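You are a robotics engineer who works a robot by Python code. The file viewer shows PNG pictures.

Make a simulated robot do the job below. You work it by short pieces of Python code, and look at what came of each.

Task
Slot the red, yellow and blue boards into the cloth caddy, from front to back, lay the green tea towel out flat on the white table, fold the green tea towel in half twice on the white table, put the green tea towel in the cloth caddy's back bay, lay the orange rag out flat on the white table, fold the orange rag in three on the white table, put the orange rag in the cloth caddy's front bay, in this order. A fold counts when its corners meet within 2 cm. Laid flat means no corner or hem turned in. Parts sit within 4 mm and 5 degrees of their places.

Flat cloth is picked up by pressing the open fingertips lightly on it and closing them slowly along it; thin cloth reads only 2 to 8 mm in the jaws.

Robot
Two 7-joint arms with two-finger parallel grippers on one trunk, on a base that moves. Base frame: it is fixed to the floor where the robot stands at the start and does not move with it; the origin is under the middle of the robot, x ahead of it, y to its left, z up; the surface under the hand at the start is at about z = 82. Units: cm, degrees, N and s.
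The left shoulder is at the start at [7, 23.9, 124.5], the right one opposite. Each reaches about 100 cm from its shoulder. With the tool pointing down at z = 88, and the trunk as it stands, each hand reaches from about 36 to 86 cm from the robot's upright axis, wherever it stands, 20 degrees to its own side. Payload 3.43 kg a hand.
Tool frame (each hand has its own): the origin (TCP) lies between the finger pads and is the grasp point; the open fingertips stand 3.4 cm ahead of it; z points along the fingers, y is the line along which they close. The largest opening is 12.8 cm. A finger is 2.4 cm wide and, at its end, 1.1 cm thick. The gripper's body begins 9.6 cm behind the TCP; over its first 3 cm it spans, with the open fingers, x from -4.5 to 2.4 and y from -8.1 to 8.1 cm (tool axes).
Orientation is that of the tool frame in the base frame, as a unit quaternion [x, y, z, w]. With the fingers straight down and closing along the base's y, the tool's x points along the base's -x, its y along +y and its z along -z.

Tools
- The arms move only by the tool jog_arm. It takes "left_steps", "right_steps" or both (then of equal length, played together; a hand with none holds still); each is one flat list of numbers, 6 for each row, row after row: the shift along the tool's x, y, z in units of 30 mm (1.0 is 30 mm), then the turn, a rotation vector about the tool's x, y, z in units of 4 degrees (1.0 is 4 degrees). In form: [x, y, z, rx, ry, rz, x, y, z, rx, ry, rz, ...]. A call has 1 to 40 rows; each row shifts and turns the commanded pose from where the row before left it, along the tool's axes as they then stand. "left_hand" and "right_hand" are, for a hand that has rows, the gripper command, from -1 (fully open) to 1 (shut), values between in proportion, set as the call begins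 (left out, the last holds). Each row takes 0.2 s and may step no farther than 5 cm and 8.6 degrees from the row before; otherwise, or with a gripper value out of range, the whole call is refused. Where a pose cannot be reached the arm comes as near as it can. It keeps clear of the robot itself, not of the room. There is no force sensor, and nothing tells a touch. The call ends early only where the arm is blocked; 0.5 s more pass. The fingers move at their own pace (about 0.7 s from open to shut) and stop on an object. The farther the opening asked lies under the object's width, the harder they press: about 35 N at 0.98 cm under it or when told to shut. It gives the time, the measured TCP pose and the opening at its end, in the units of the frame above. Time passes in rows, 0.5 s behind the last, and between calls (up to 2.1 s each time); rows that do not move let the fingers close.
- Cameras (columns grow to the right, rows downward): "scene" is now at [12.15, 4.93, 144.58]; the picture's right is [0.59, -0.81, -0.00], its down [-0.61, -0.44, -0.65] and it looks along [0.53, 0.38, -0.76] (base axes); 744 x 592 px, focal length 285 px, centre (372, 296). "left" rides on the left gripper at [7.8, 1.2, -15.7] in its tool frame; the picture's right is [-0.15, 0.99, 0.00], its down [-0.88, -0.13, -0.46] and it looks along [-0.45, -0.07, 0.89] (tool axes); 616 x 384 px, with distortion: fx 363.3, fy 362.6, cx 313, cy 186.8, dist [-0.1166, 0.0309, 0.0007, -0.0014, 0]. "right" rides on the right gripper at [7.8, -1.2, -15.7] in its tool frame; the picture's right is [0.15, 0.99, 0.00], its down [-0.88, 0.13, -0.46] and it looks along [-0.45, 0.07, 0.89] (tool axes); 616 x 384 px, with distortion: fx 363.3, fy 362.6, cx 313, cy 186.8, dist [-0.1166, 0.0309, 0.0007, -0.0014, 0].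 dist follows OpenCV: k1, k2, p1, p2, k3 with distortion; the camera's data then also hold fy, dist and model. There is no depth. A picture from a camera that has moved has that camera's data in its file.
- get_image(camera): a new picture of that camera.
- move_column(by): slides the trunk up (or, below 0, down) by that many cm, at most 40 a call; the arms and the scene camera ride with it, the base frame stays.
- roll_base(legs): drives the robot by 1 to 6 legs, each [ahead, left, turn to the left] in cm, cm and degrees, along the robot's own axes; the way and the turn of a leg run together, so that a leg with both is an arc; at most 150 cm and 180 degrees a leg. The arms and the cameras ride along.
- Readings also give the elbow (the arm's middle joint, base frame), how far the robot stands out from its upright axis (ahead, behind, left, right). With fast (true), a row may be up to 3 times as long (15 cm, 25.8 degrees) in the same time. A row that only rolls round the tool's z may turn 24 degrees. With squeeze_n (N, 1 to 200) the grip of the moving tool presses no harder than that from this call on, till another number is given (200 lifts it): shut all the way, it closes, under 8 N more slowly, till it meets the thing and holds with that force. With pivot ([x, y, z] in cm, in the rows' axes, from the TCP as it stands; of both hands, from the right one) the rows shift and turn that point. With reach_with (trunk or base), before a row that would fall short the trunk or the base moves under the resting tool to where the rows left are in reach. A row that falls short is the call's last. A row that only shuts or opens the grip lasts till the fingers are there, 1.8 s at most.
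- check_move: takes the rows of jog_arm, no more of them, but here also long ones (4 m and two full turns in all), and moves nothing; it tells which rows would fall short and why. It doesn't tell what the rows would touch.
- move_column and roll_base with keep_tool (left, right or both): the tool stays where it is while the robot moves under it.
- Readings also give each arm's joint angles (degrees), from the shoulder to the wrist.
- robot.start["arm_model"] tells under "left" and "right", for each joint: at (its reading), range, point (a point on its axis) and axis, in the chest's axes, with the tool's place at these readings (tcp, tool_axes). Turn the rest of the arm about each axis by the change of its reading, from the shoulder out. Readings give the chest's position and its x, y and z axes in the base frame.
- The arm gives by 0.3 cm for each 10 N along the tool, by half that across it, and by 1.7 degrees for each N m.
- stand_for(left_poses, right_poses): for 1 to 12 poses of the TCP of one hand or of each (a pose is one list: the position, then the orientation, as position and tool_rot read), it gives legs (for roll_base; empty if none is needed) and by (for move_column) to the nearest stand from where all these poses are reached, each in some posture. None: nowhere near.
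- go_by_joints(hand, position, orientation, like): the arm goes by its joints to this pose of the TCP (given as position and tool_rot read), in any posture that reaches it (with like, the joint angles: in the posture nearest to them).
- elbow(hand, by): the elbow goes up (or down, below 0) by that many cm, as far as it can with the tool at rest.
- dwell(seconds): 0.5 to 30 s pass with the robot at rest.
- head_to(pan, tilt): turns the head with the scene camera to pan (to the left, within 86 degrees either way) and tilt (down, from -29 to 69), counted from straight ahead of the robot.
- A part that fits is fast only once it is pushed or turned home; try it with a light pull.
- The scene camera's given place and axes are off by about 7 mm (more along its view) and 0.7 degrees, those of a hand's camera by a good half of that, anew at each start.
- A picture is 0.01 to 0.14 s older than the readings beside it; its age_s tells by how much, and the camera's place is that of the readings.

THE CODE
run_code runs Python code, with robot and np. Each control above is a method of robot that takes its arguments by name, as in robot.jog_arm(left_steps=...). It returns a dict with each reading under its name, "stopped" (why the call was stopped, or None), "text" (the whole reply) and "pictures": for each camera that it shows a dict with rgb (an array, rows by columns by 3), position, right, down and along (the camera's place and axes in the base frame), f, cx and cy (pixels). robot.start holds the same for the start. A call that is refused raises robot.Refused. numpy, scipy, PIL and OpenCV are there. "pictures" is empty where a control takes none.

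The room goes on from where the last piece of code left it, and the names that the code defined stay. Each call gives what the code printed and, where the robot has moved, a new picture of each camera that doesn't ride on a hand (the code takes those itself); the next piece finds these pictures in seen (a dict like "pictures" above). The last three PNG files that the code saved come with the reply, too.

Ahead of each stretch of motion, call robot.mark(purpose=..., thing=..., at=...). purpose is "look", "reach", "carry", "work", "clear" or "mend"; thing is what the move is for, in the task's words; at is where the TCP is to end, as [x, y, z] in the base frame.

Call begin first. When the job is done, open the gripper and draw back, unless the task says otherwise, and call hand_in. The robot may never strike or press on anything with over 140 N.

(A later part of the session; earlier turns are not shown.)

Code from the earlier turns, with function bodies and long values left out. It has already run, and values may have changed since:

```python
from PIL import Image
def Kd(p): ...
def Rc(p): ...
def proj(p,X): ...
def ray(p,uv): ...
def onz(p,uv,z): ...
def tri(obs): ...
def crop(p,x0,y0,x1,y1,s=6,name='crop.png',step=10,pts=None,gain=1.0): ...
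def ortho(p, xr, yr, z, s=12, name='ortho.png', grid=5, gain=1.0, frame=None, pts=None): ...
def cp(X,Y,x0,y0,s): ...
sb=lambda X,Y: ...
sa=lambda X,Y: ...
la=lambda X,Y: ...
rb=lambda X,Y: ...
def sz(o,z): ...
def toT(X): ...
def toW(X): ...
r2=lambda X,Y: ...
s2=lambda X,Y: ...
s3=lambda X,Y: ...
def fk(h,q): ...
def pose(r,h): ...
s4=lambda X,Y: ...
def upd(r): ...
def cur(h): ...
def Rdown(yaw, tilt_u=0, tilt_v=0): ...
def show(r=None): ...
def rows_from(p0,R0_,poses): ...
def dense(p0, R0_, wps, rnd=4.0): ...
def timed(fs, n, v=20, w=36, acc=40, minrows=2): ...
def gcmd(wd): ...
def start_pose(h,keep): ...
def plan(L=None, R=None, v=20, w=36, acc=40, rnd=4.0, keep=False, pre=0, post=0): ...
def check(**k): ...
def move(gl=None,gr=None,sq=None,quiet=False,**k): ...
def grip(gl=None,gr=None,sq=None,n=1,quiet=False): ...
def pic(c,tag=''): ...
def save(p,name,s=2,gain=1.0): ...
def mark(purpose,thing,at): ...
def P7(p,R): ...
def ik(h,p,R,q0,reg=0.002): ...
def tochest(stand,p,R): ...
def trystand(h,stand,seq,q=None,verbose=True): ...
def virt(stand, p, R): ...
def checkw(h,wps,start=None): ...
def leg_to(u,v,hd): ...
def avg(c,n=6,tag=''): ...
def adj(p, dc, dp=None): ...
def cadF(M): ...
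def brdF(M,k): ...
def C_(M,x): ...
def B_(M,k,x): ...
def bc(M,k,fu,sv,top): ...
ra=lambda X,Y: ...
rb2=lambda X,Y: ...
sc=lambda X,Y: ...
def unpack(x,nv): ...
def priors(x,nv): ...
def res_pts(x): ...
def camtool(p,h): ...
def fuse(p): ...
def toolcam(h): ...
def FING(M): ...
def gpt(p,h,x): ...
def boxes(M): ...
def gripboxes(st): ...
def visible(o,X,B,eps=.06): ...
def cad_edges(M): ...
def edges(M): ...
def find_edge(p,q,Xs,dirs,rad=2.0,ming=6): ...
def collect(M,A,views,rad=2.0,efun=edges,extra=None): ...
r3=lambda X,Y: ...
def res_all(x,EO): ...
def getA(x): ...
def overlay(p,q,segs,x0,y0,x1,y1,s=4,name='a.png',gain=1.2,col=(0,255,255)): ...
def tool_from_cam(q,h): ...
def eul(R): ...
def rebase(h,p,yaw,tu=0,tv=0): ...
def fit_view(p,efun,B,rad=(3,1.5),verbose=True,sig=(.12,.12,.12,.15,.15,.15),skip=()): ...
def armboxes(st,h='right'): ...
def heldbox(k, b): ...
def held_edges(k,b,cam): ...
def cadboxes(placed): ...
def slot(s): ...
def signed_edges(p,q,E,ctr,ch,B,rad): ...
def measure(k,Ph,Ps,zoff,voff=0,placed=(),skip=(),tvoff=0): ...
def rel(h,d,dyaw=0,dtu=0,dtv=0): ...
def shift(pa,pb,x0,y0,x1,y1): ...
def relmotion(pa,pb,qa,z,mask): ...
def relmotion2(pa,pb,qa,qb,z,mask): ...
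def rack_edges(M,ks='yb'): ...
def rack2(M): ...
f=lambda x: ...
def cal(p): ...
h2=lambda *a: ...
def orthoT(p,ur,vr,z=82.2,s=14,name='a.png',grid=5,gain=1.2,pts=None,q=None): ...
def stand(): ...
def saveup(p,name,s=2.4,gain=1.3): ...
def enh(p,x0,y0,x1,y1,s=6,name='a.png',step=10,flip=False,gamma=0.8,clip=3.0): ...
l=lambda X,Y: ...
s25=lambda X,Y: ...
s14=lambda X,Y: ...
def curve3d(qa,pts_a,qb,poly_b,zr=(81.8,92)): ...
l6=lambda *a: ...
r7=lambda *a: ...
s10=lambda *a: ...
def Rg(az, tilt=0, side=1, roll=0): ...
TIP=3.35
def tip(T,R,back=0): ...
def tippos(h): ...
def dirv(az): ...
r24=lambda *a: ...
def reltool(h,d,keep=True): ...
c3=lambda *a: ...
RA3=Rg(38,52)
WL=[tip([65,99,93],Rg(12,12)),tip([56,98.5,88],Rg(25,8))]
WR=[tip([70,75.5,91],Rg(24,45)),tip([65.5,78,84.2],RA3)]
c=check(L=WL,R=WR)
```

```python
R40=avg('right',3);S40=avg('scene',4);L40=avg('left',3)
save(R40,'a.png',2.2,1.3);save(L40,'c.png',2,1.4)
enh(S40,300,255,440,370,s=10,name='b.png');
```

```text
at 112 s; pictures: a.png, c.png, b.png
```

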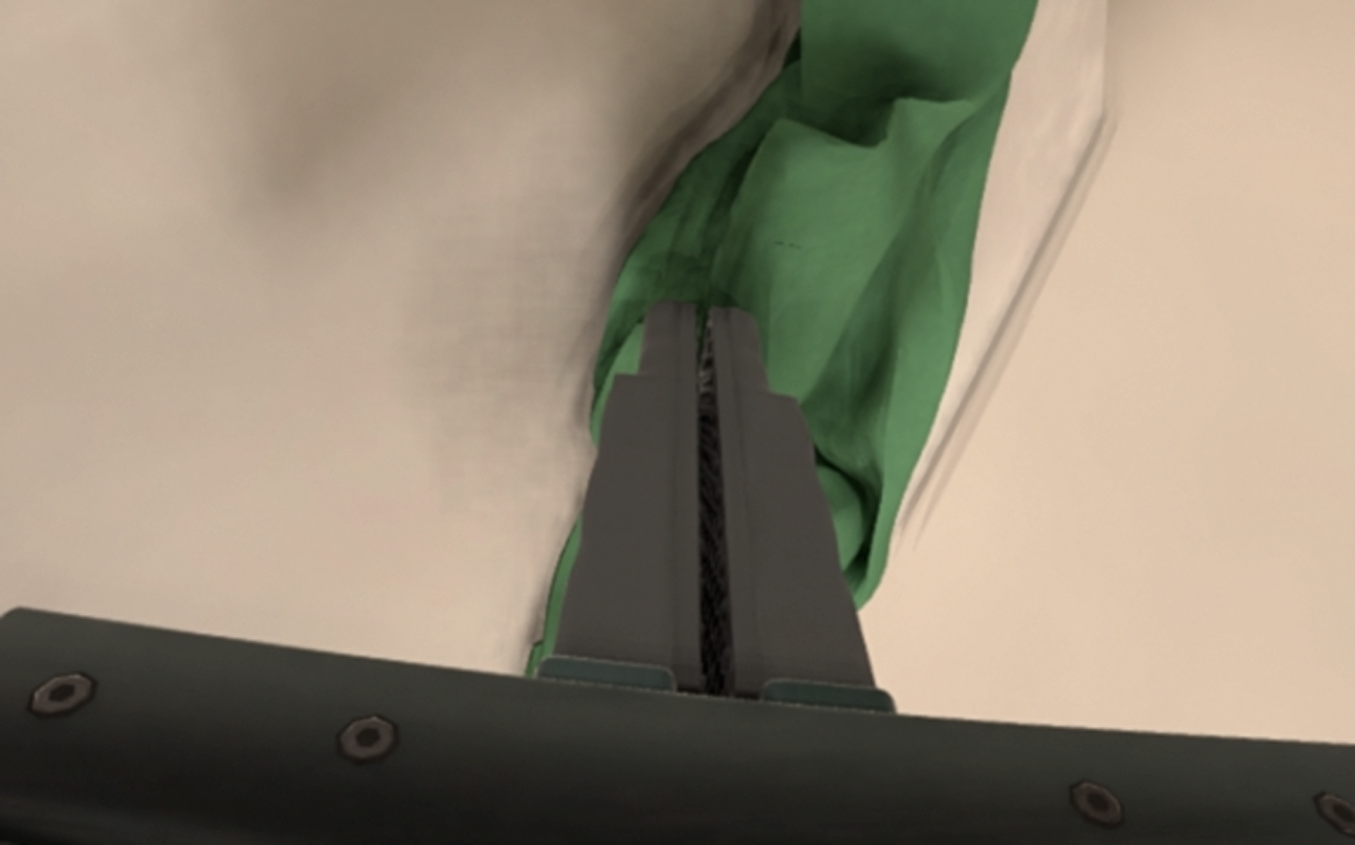

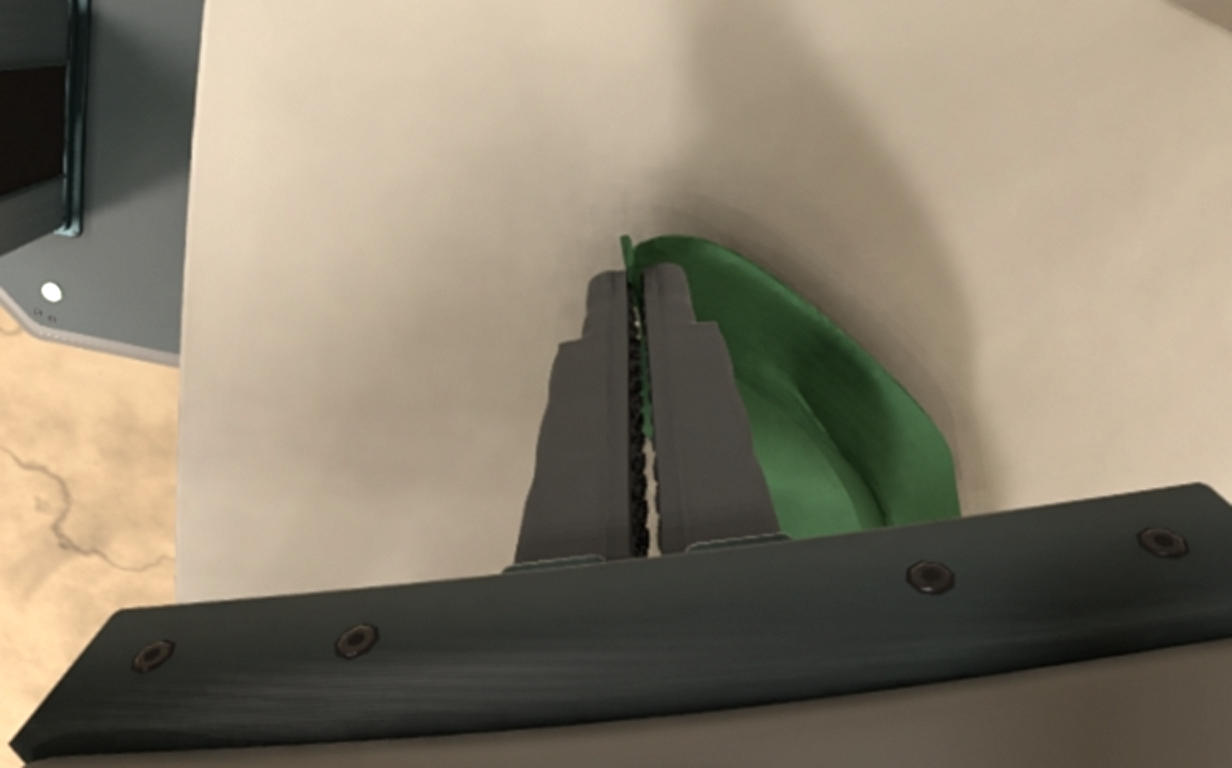

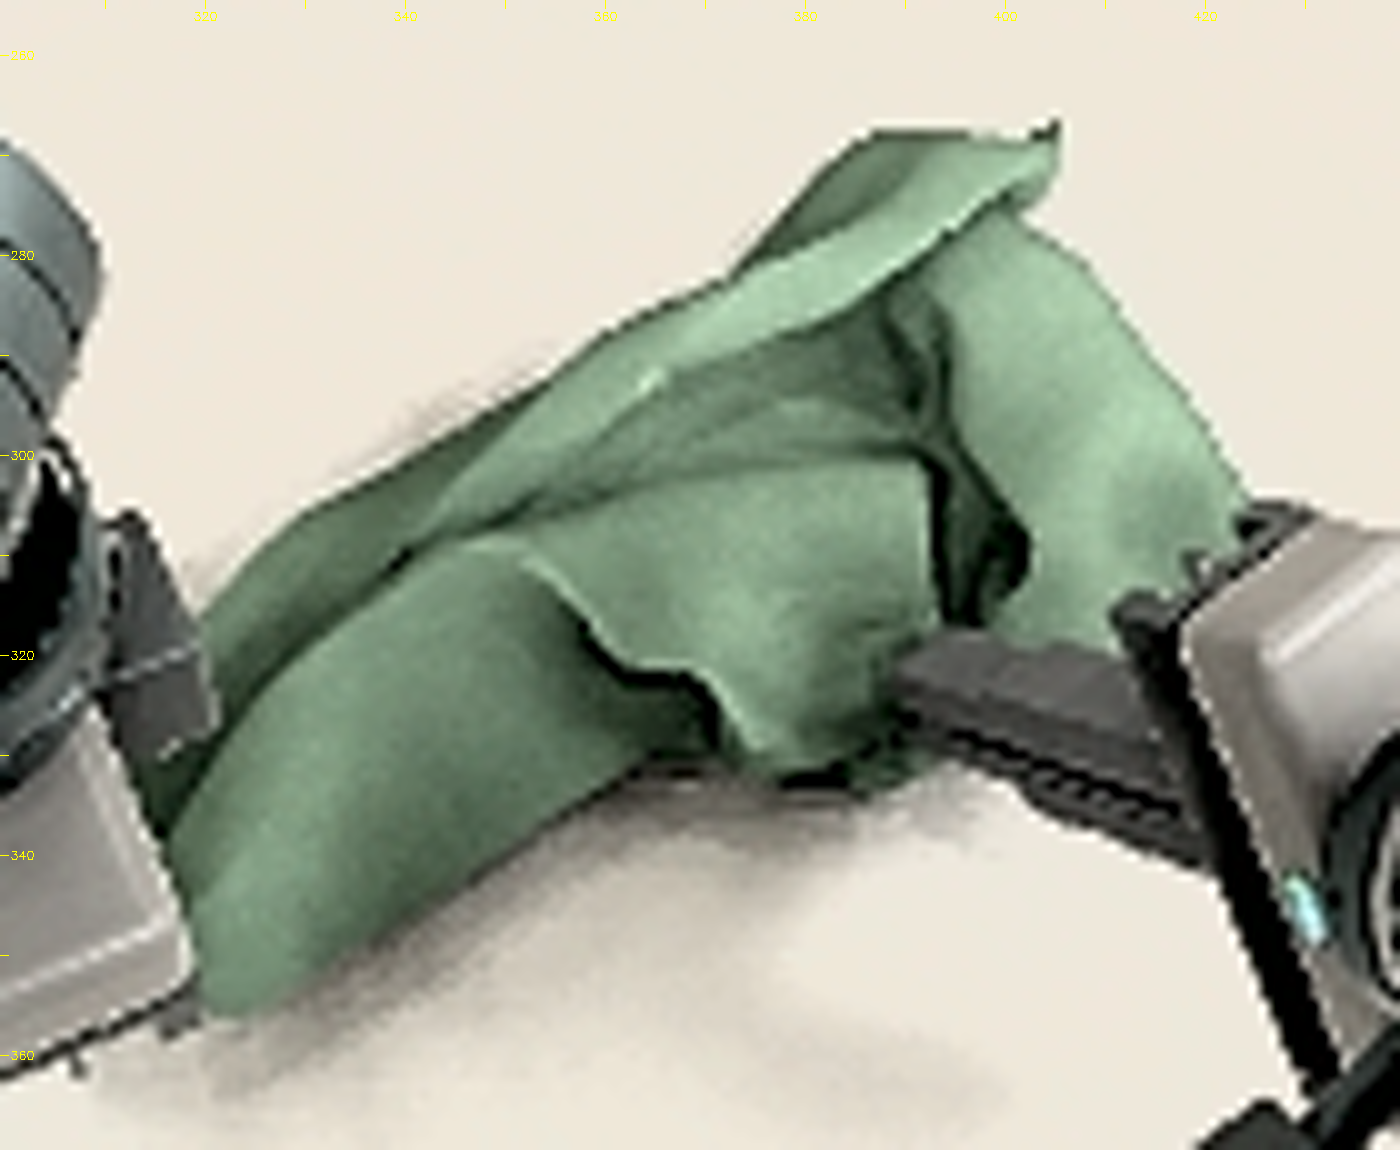

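```python
grip(gr=1.8)
R41=avg('right',3);S41=avg('scene',3)
Image.fromarray(np.hstack([enh(p,230,20,420,260,s=4,name='a.png') for p in (R40,R41)])).save('a.png')
enh(S41,340,285,440,350,s=12,name='b.png');
```

```text
left T [55.61 98.22 91.35] yaw,tu,tv [-65.34   3.14  -7.03] grip 0.27 q [71.7, 35.1, -90.7, 139.5, 65.4, -99.0, 39.1] elb [ 57.89 129.86 113.45]
right T [63.52 76.44 86.33] yaw,tu,tv [-64.73  28.99 -45.41] grip 1.82 q [16.2, 38.0, -49.5, 134.6, -164.5, 63.0, -61.3] elb [33.44 36.31 92.05]
t 112.5 base T [14.79 85.24] -0.7 chest [ 15.32  85.1  125.06] stopped None
at 113 s; pictures: scene, a.png, b.png
```

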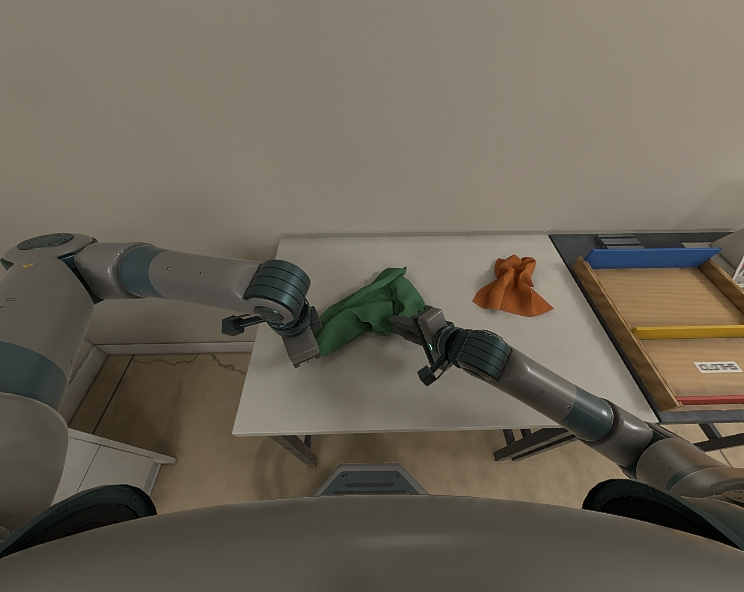

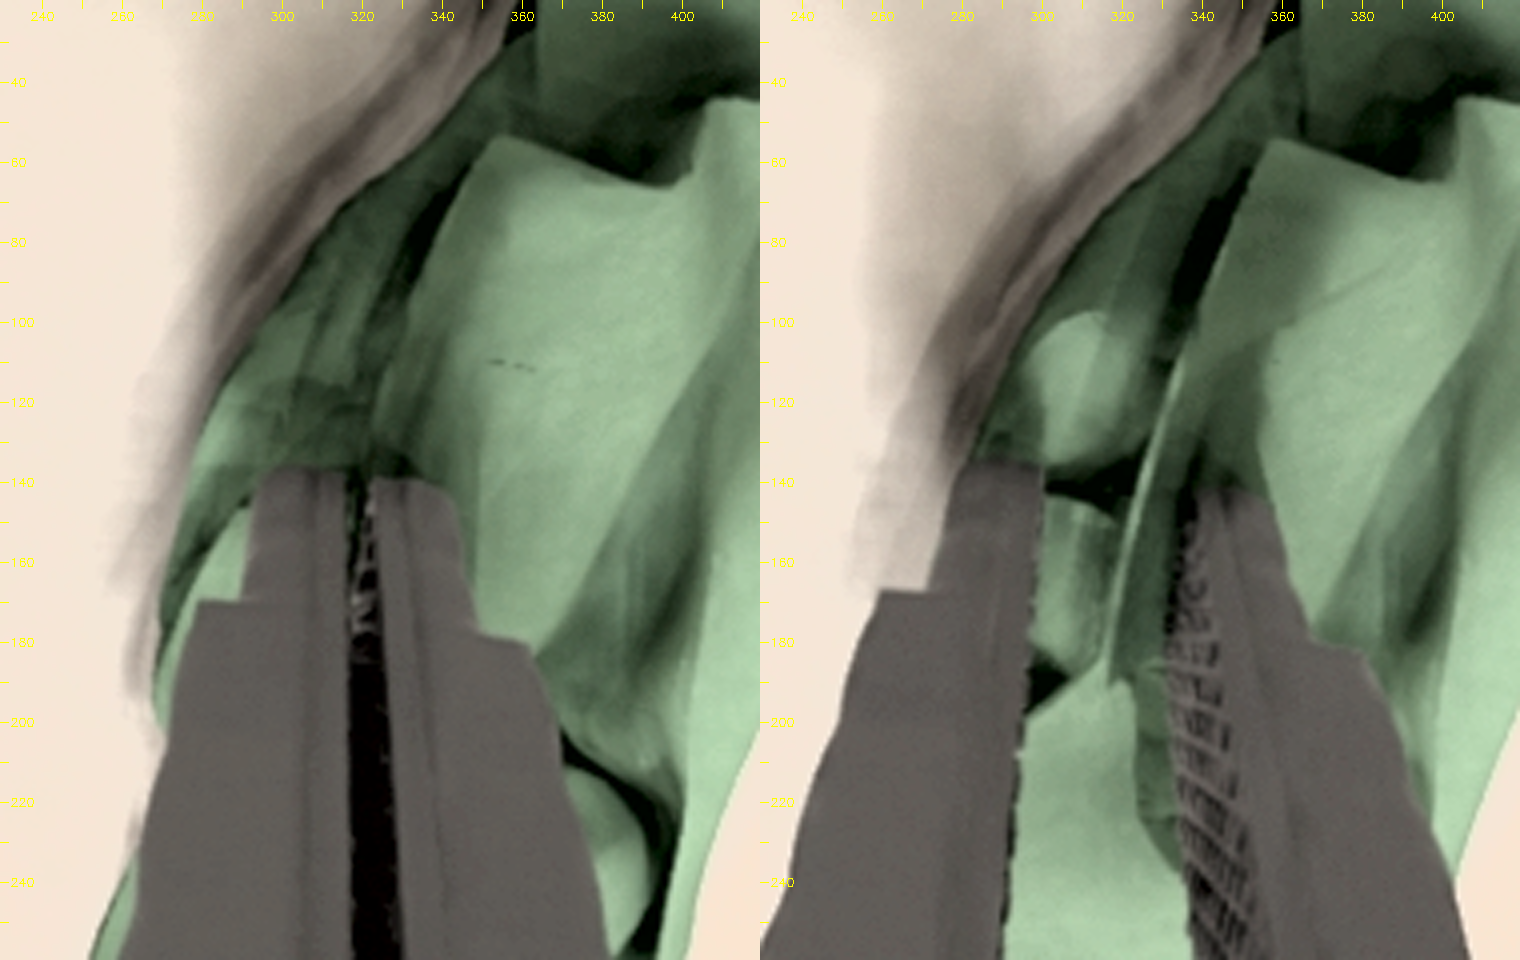

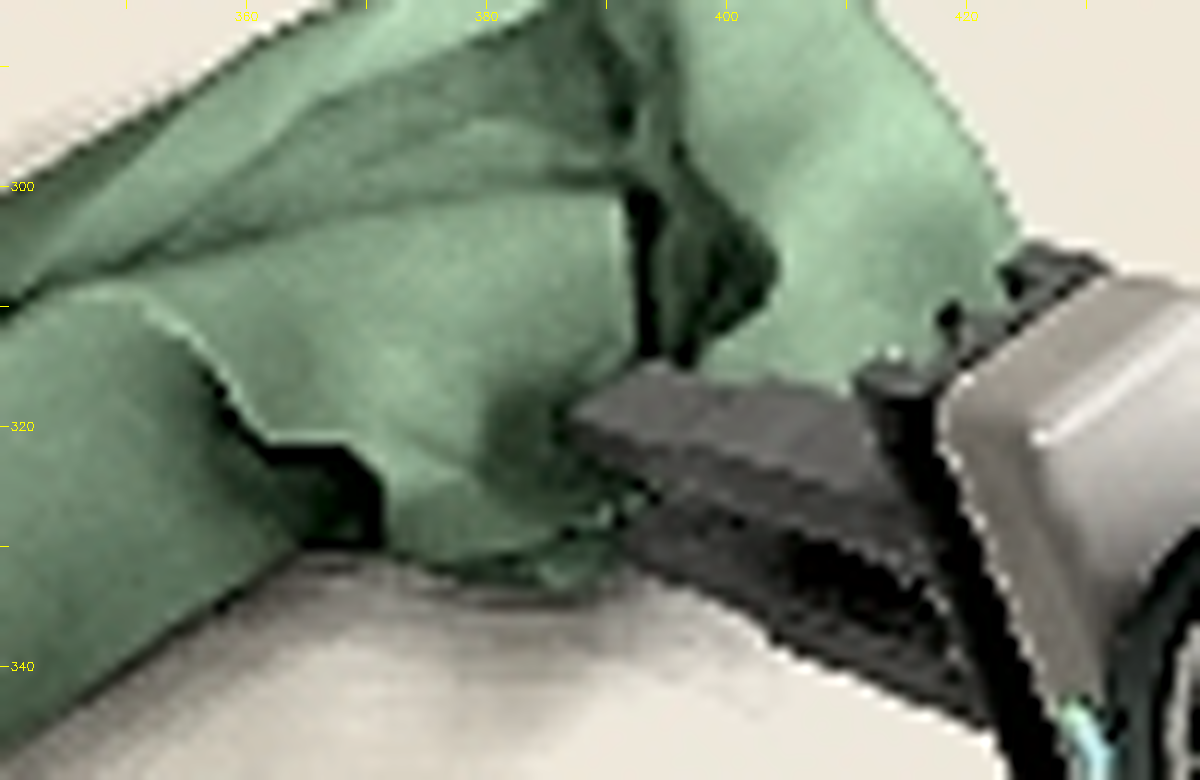

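```python
qR=cal(R41);qS=cal(S41); pc,Rc0=cur('right')
ra_=lambda *a:[cp(X-760,Y,230,20,4) for X,Y in a]; sb_=lambda *a:[cp(X,Y,340,285,12) for X,Y in a]
Hm=curve3d(qR,ra_((1140,500),(1160,430),(1185,360),(1215,270),(1270,145)),qS,sb_((650,495),(600,520),(530,548),(450,556),(390,535),(385,480),(350,440),(265,440)))
print(Hm);print((toW(Hm[:,:3])-pc)@Rc0-[0,0,TIP])
for zz in(-1.5,-1,-.5,0): 
    r=ray(qR,ra_((1108,682)))[0]; o=(qR['position']-pc)@Rc0; d=r@Rc0; t=(TIP+zz-o[2])/d[2]; print('corner if z',zz,(o+t*d)[:2])
```

```text
[[63.9  78.59 85.43  0.04]
 [63.52 79.37 85.43  0.06]
 [63.16 80.16 85.48  0.06]
 [63.04 81.29 85.3   0.06]
 [67.9  85.94 81.8   0.5 ]]
[[ 1.46  0.28 -1.52]
 [ 2.31  0.39 -1.38]
 [ 3.15  0.55 -1.25]
 [ 4.12  0.77 -0.66]
 [ 4.82  2.11  6.76]]
corner if z -1.5 [-1.04  0.27]
corner if z -1 [-1.3   0.31]
corner if z -0.5 [-1.56  0.35]
corner if z 0 [-1.82  0.39]
at 113 s; pictures: none, as the robot has not moved
```

```python
move(R=[reltool('right',[1.3,.4,-.1],keep=False)],v=4,acc=10,quiet=True)
R42=avg('right',2)
grip(gr=0)
WL=[tip([64,99,93],Rg(12,12)),tip([74,100,104],Rg(0,25))]; WR=[tip([68,77,92],Rg(30,45)),tip([74,74,104],Rg(5,30))]
mark('work','green tea towel',WR[-1][0])
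c=check(L=WL,R=WR)
if 'short' not in c['text']:
    move(L=WL,R=WR,v=12,acc=18)
    R43=avg('right',2);S43=avg('scene',3)
    Image.fromarray(np.hstack([enh(R42,230,20,420,260,s=3,name='a.png'),enh(R43,130,20,420,260,s=3,name='a.png')])).save('a.png')
    enh(S43,270,205,440,340,s=7,name='b.png')
```

```text
left T [55.62 98.23 91.34] yaw,tu,tv [-65.34   3.23  -7.1 ] grip 0.27 q [71.7, 35.1, -90.7, 139.5, 65.4, -99.0, 39.1] elb [ 57.89 129.86 113.45]
right T [62.83 77.55 86.57] yaw,tu,tv [-64.63  29.11 -45.32] grip 0.19 q [11.9, 33.1, -44.5, 135.6, -164.4, 66.8, -66.9] elb [31.1  39.41 89.44]
t 114.5 base T [14.79 85.24] -0.7 chest [ 15.31  85.12 125.05] stopped None
9 rows: every row is in reach
left T [ 72.5   99.94 107.17] yaw,tu,tv [-89.67   0.14 -25.33] grip 0.27 q [90.2, 40.0, -84.1, 127.3, 68.2, -93.8, -3.2] elb [ 57.76 133.08 125.48]
right T [ 72.51  74.01 106.92] yaw,tu,tv [-85.5    2.3  -29.98] grip 0.17 q [65.9, 26.3, -56.0, 127.5, -128.4, 115.0, -18.7] elb [ 58.14  44.07 110.67]
t 118.0 base T [14.79 85.24] -0.7 chest [ 15.63  85.05 125.02] stopped None
at 119 s; pictures: scene, a.png, b.png
```

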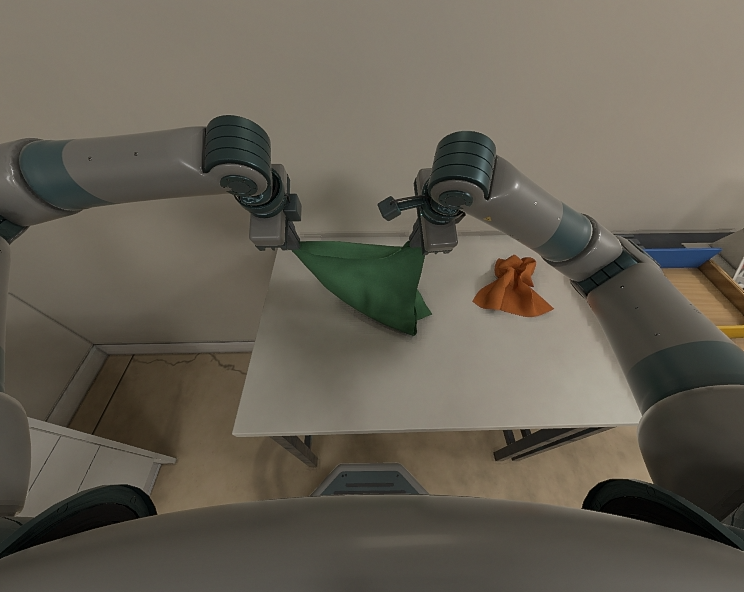

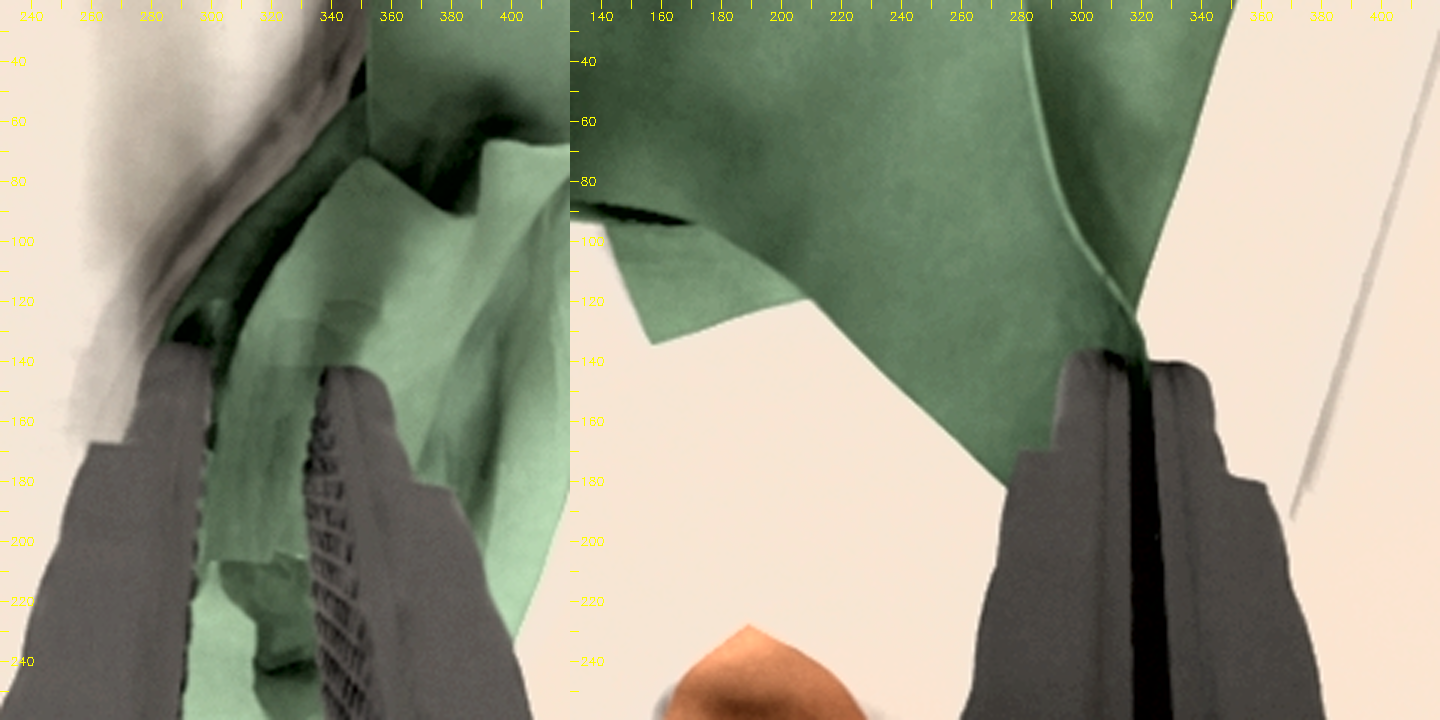

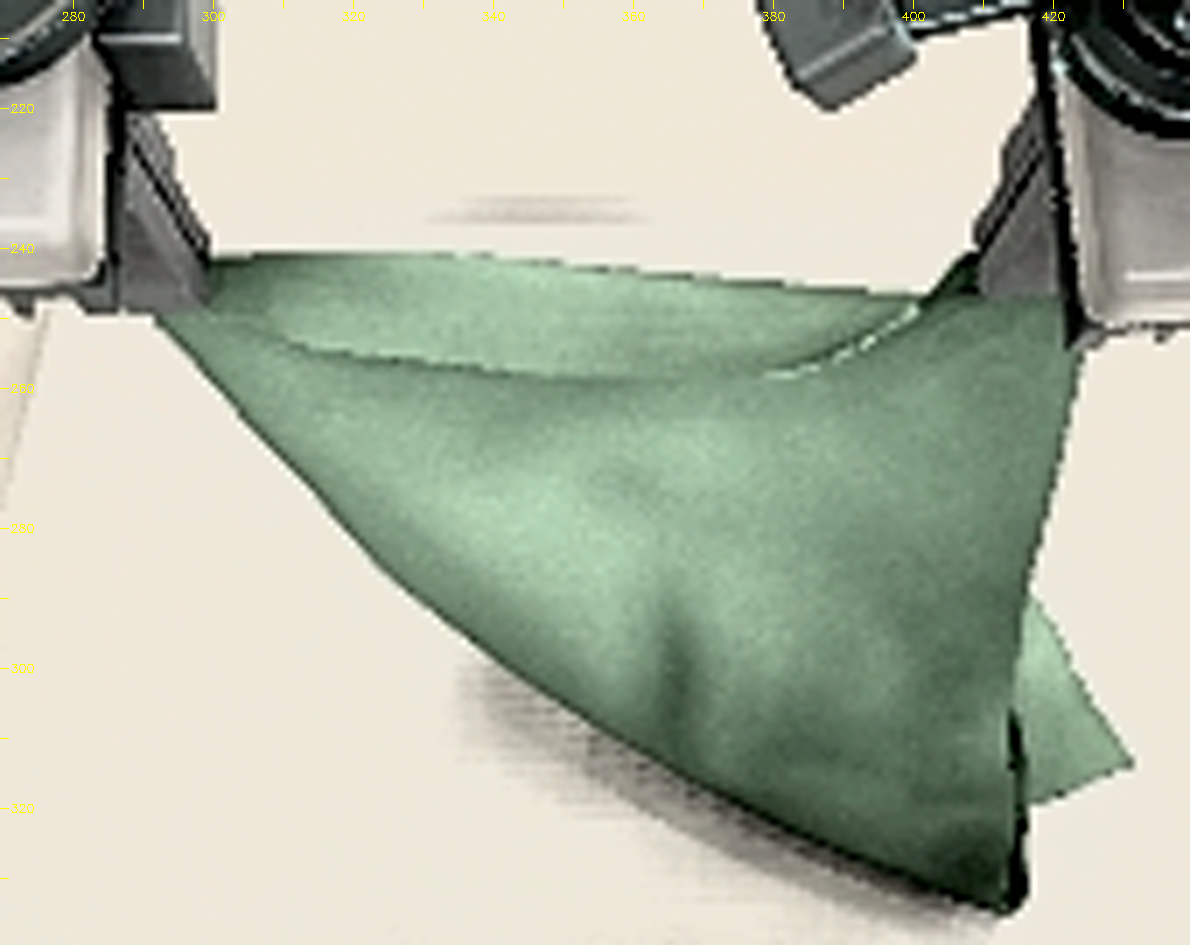

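```python
mark('work','green tea towel',[72.5,74,126])
upd(robot.move_column(by=19)); show()
S44=avg('scene',3)
enh(S44,270,205,450,400,s=6,name='b.png');
```

```text
left T [ 72.46  99.86 125.99] yaw,tu,tv [-89.76   0.21 -25.28] grip 0.27 q [90.6, 40.0, -84.2, 127.4, 68.6, -93.7, -3.1] elb [ 57.74 133.15 144.67]
right T [ 72.39  74.04 125.75] yaw,tu,tv [-85.5    2.3  -29.98] grip 0.17 q [66.3, 26.4, -56.3, 127.5, -128.1, 114.9, -18.4] elb [ 58.28  43.75 129.64]
t 121.4 base T [14.79 85.24] -0.7 chest [ 15.37  85.1  143.84] stopped None
at 122 s; pictures: scene, b.png
```

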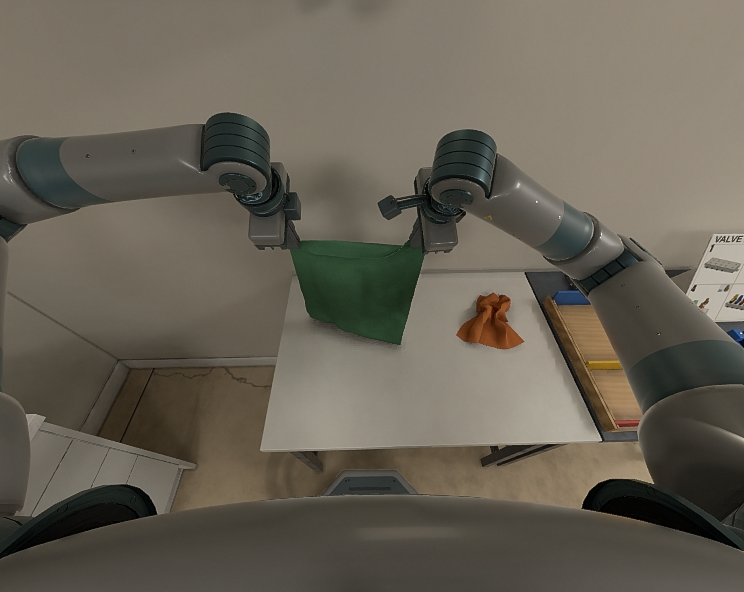

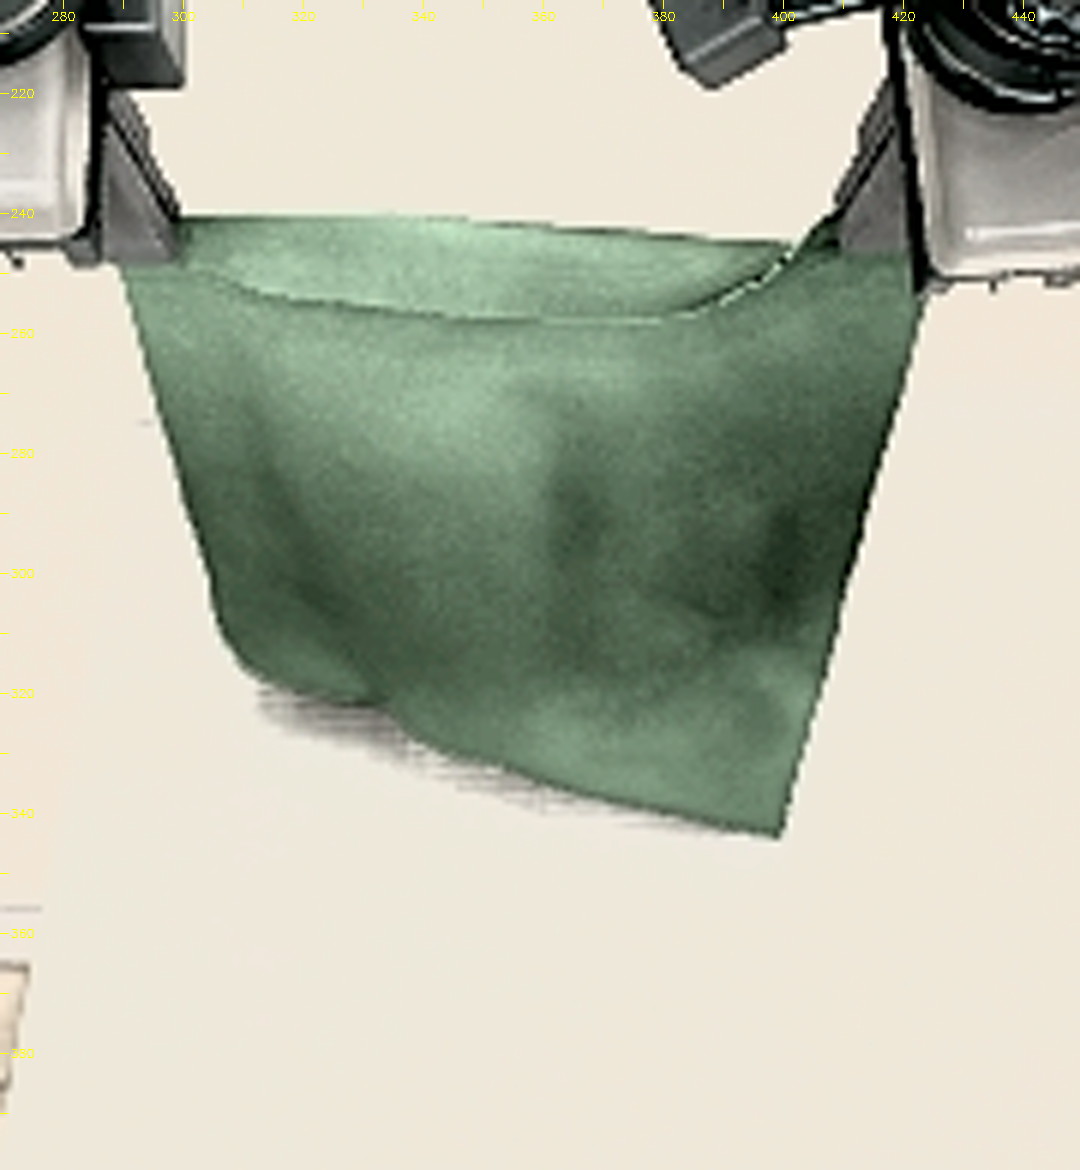

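```python
qS=cal(S44); print(toT(onz(qS,[cp(781,838,270,205,6),cp(260,680,270,205,6),cp(420,738,270,205,6)],82.1)),tippos('left'),tippos('right'))
R44=avg('right',2);L44=avg('left',2); save(R44,'a.png',1.6);save(L44,'b.png',1.6)
for tl in (30,40,50):
    WL=[tip([80,99.8,129],Rg(0,(tl+25)/2)),tip([93,99.3,132],Rg(0,tl))]; WR=[tip([80,73,129],Rg(0,(tl+30)/2)),tip([93,72.3,132],Rg(0,tl))]
    print(tl,end=' ');check(L=WL,R=WR)
```

```text
[[ 70.8   74.07  82.1 ]
 [ 81.52 102.87  82.1 ]
 [ 77.47  93.62  82.1 ]] [ 73.89  99.87 122.96] [ 74.06  74.18 122.85]
30 8 rows: every row is in reach
40 8 rows: every row is in reach
50 8 rows: every row is in reach
at 123 s; pictures: scene, a.png, b.png
```

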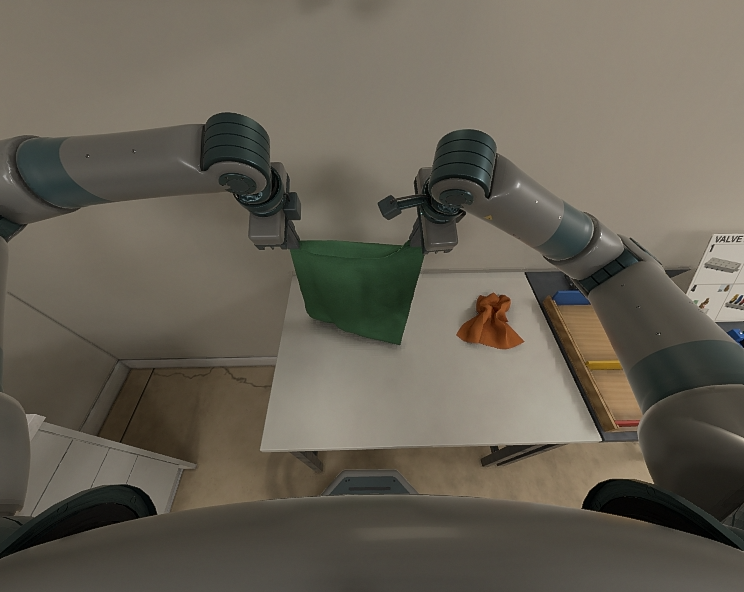

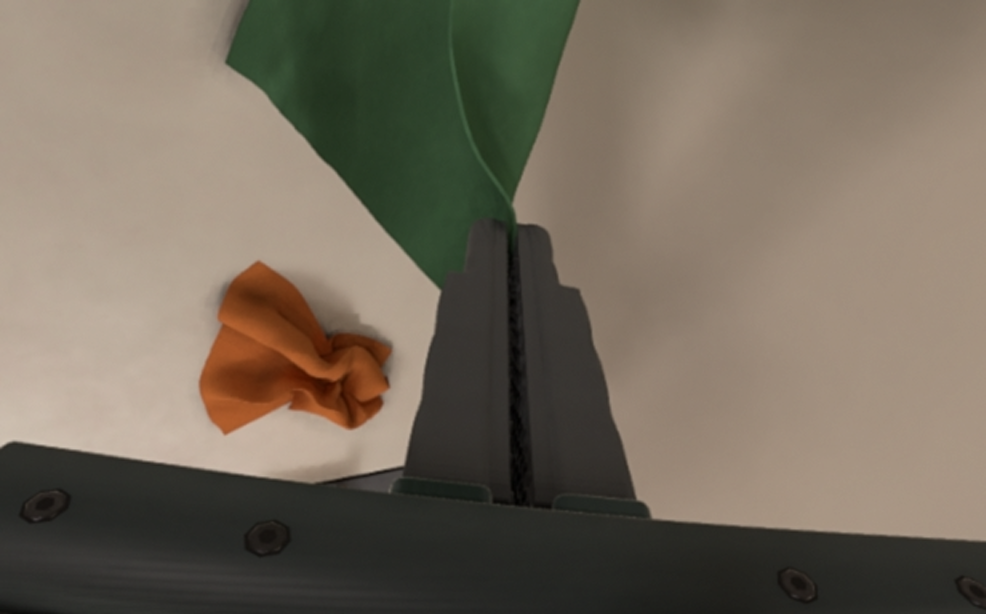

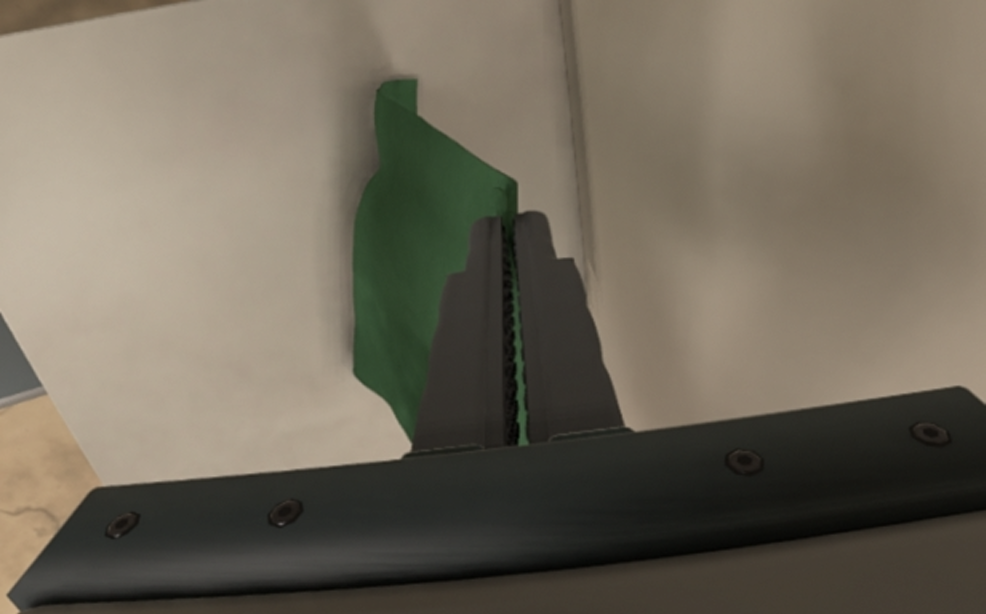

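```python
WL=[tip([78,99.8,130],Rg(0,30)),tip([94,99.0,131],Rg(0,35))]; WR=[tip([78,73.5,130],Rg(2,32)),tip([94,72.4,131],Rg(0,35))]
mark('work','green tea towel',WR[-1][0])
c=check(L=WL,R=WR)
if 'short' not in c['text']:
    move(L=WL,R=WR,v=12,acc=14,post=3)
    R45=avg('right',1);L45=avg('left',1);S45=avg('scene',2)
    save(R45,'a.png',1.6);save(L45,'c.png',1.6);enh(S45,290,150,440,320,s=6,name='b.png')
```

```text
9 rows: every row is in reach
left T [ 92.07  99.01 133.81] yaw,tu,tv [-90.03   0.08 -34.95] grip 0.27 q [94.2, 31.4, -82.1, 94.8, 62.7, -84.3, -26.0] elb [ 60.84 127.72 147.4 ]
right T [ 92.16  72.23 133.86] yaw,tu,tv [-89.9    0.15 -34.59] grip 0.17 q [87.3, 25.5, -70.9, 91.9, -123.0, 91.0, -30.7] elb [ 61.42  44.62 143.52]
t 126.8 base T [14.79 85.24] -0.7 chest [ 15.69  85.11 144.3 ] stopped None
at 128 s; pictures: scene, a.png, c.png, b.png
```

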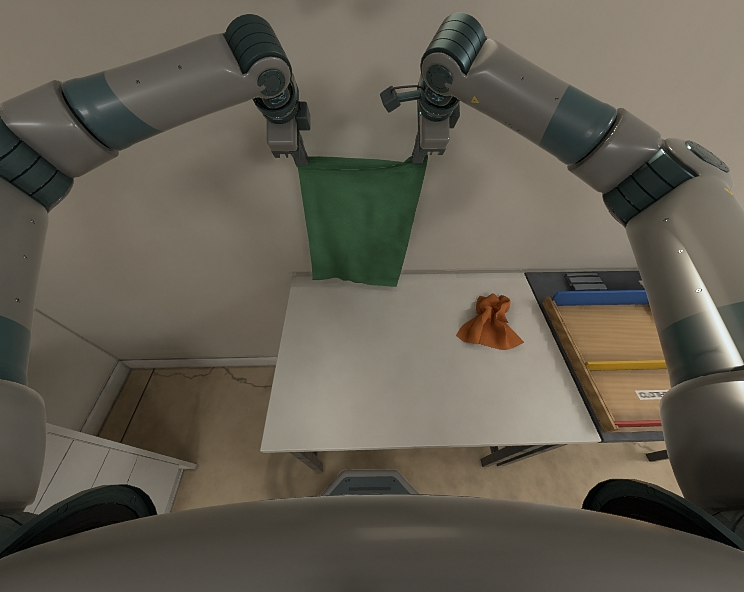

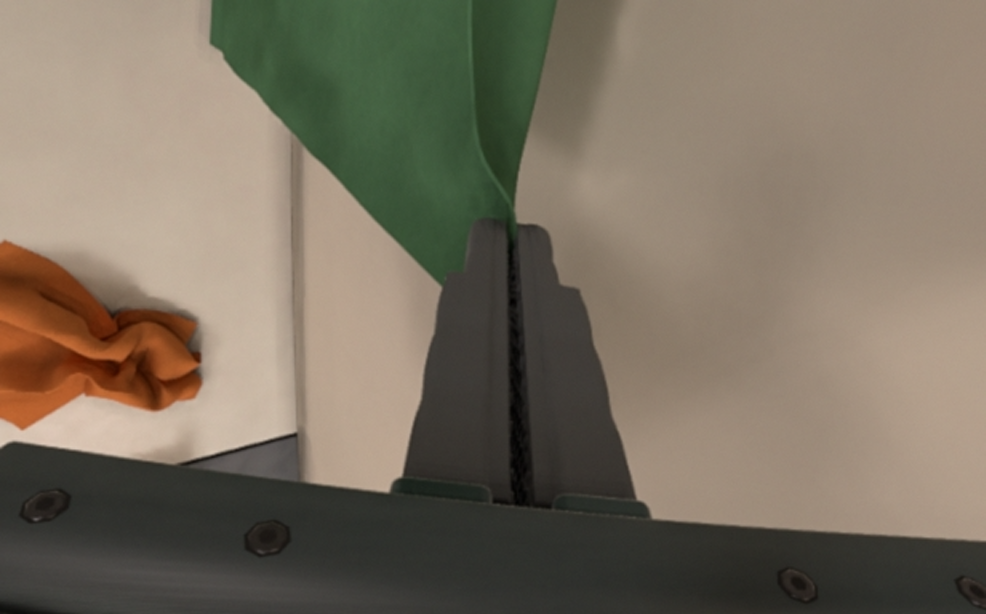

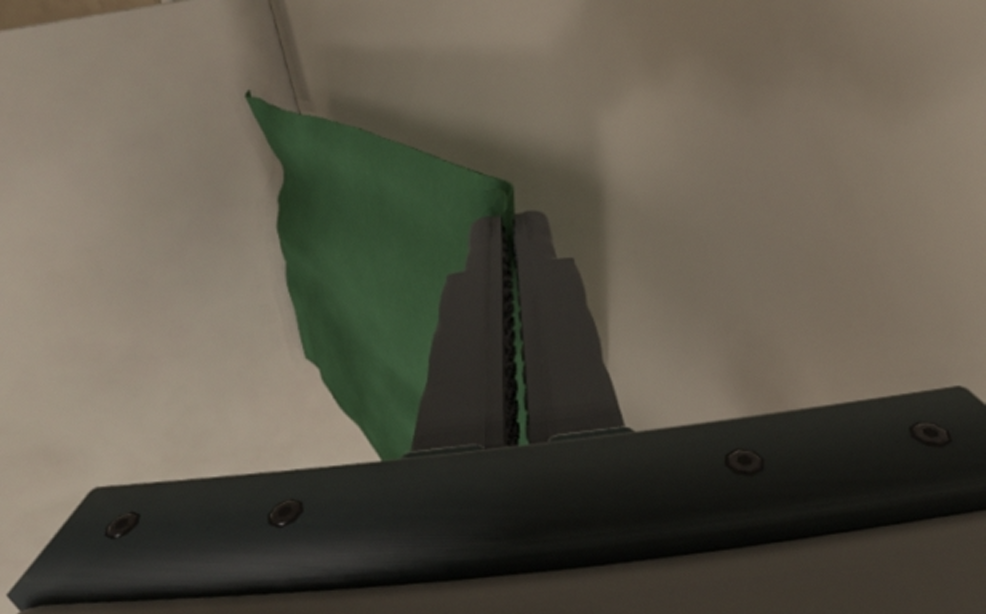

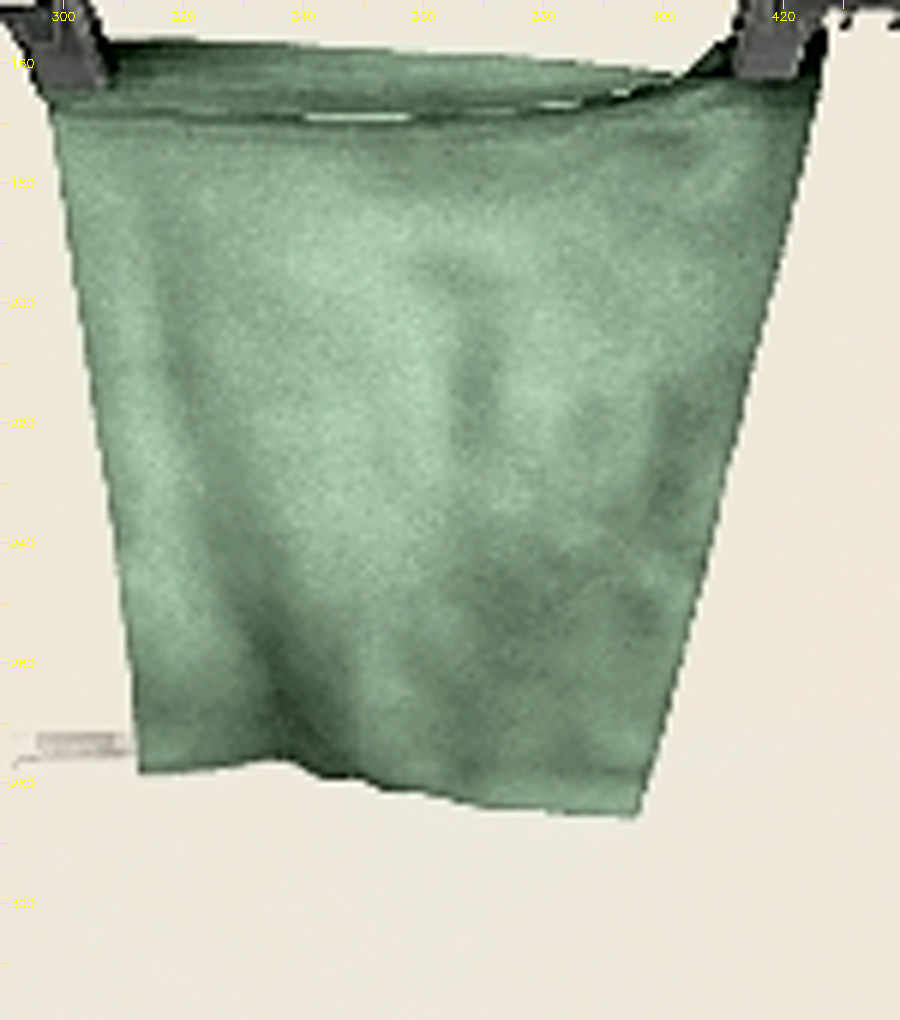

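```python
R46=avg('right',2);L46=avg('left',2);S46=avg('scene',3)
print(shift(S45,S46,305,265,405,292))
qS=cal(S45);qL=cal(L45);qR=cal(R45)
X,e=tri([(qS,cp(139,773,290,150,6)),(qL,(248/1.6-.5,91/1.6-.5))]);print('D',toT(X),e)
X,e=tri([(qS,cp(639,817,290,150,6)),(qR,(210/1.6-.5,44/1.6-.5)),(qL,(306/1.6-.5,358/1.6-.5))]);print('C',toT(X),e)
print('tips',tippos('left'),tippos('right'))
print('hem',curve3d(qR,[(X/1.6-.5,Y/1.6-.5) for X,Y in((472,10),(473,100),(483,160),(505,195))],qS,[cp(X,Y,290,150,6) for X,Y in((200,114),(350,118),(560,108),(650,92),(690,72),(725,45))],zr=(120,140)))
enh(S46,290,150,440,320,s=5,name='b.png');
```

```text
(array([0.11, 0.54]), 0.998)
D [ 95.86 103.58  86.49] [0.05, 0.05]
C [93.14 73.6  84.72] [0.05, 0.2, 0.16]
tips [ 93.99  99.02 131.06] [ 94.06  72.23 131.1 ]
hem [[ 92.64  79.55 129.62   0.14]
 [ 92.83  77.04 129.97   0.18]
 [ 93.07  75.34 130.58   0.03]
 [ 93.88  74.26 130.88   0.05]]
at 128 s; pictures: b.png
```

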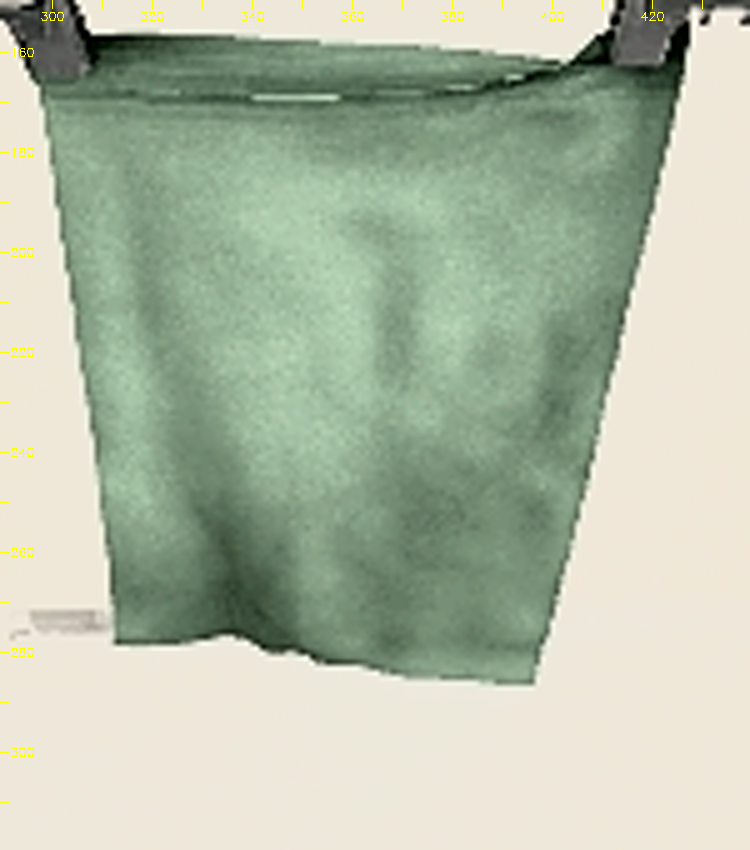

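```python
WL=[tip([97.5,99.0,128.4],Rg(0,35)),tip([89,99,124.3],Rg(0,33)),tip([56,99,92],Rg(0,6)),tip([47.8,99,85.2],Rg(0,0))]
WR=[tip([97.5,72.3,130.0],Rg(0,35)),tip([89,72.3,125.9],Rg(0,33)),tip([55,72.3,93],Rg(0,14)),tip([46.1,72.3,85.4],Rg(0,8))]
mark('work','green tea towel',WR[-1][0])
c=check(L=WL,R=WR,v=15,acc=15,rnd=3)
if 'short' not in c['text']:
    move(L=WL,R=WR,v=15,acc=15,rnd=3)
    R47=avg('right',2);L47=avg('left',2);S47=avg('scene',3)
    save(R47,'a.png',1.6);save(L47,'c.png',1.6);enh(S47,270,270,460,460,s=6,name='b.png')
```

```text
29 rows: every row is in reach
left T [47.7  98.98 88.6 ] yaw,tu,tv [-89.88   0.07  -0.09] grip 0.27 q [50.4, 37.1, -105.4, 125.4, 40.5, -80.0, 8.7] elb [ 50.1  131.8  120.69]
right T [45.86 72.36 88.43] yaw,tu,tv [-90.19   0.08  -8.48] grip 0.17 q [38.3, 35.0, -97.4, 128.6, -154.7, 90.2, 6.1] elb [ 43.58  38.52 115.05]
t 135.0 base T [14.79 85.24] -0.7 chest [ 15.38  85.13 144.15] stopped None
at 135 s; pictures: scene, a.png, c.png, b.png
```

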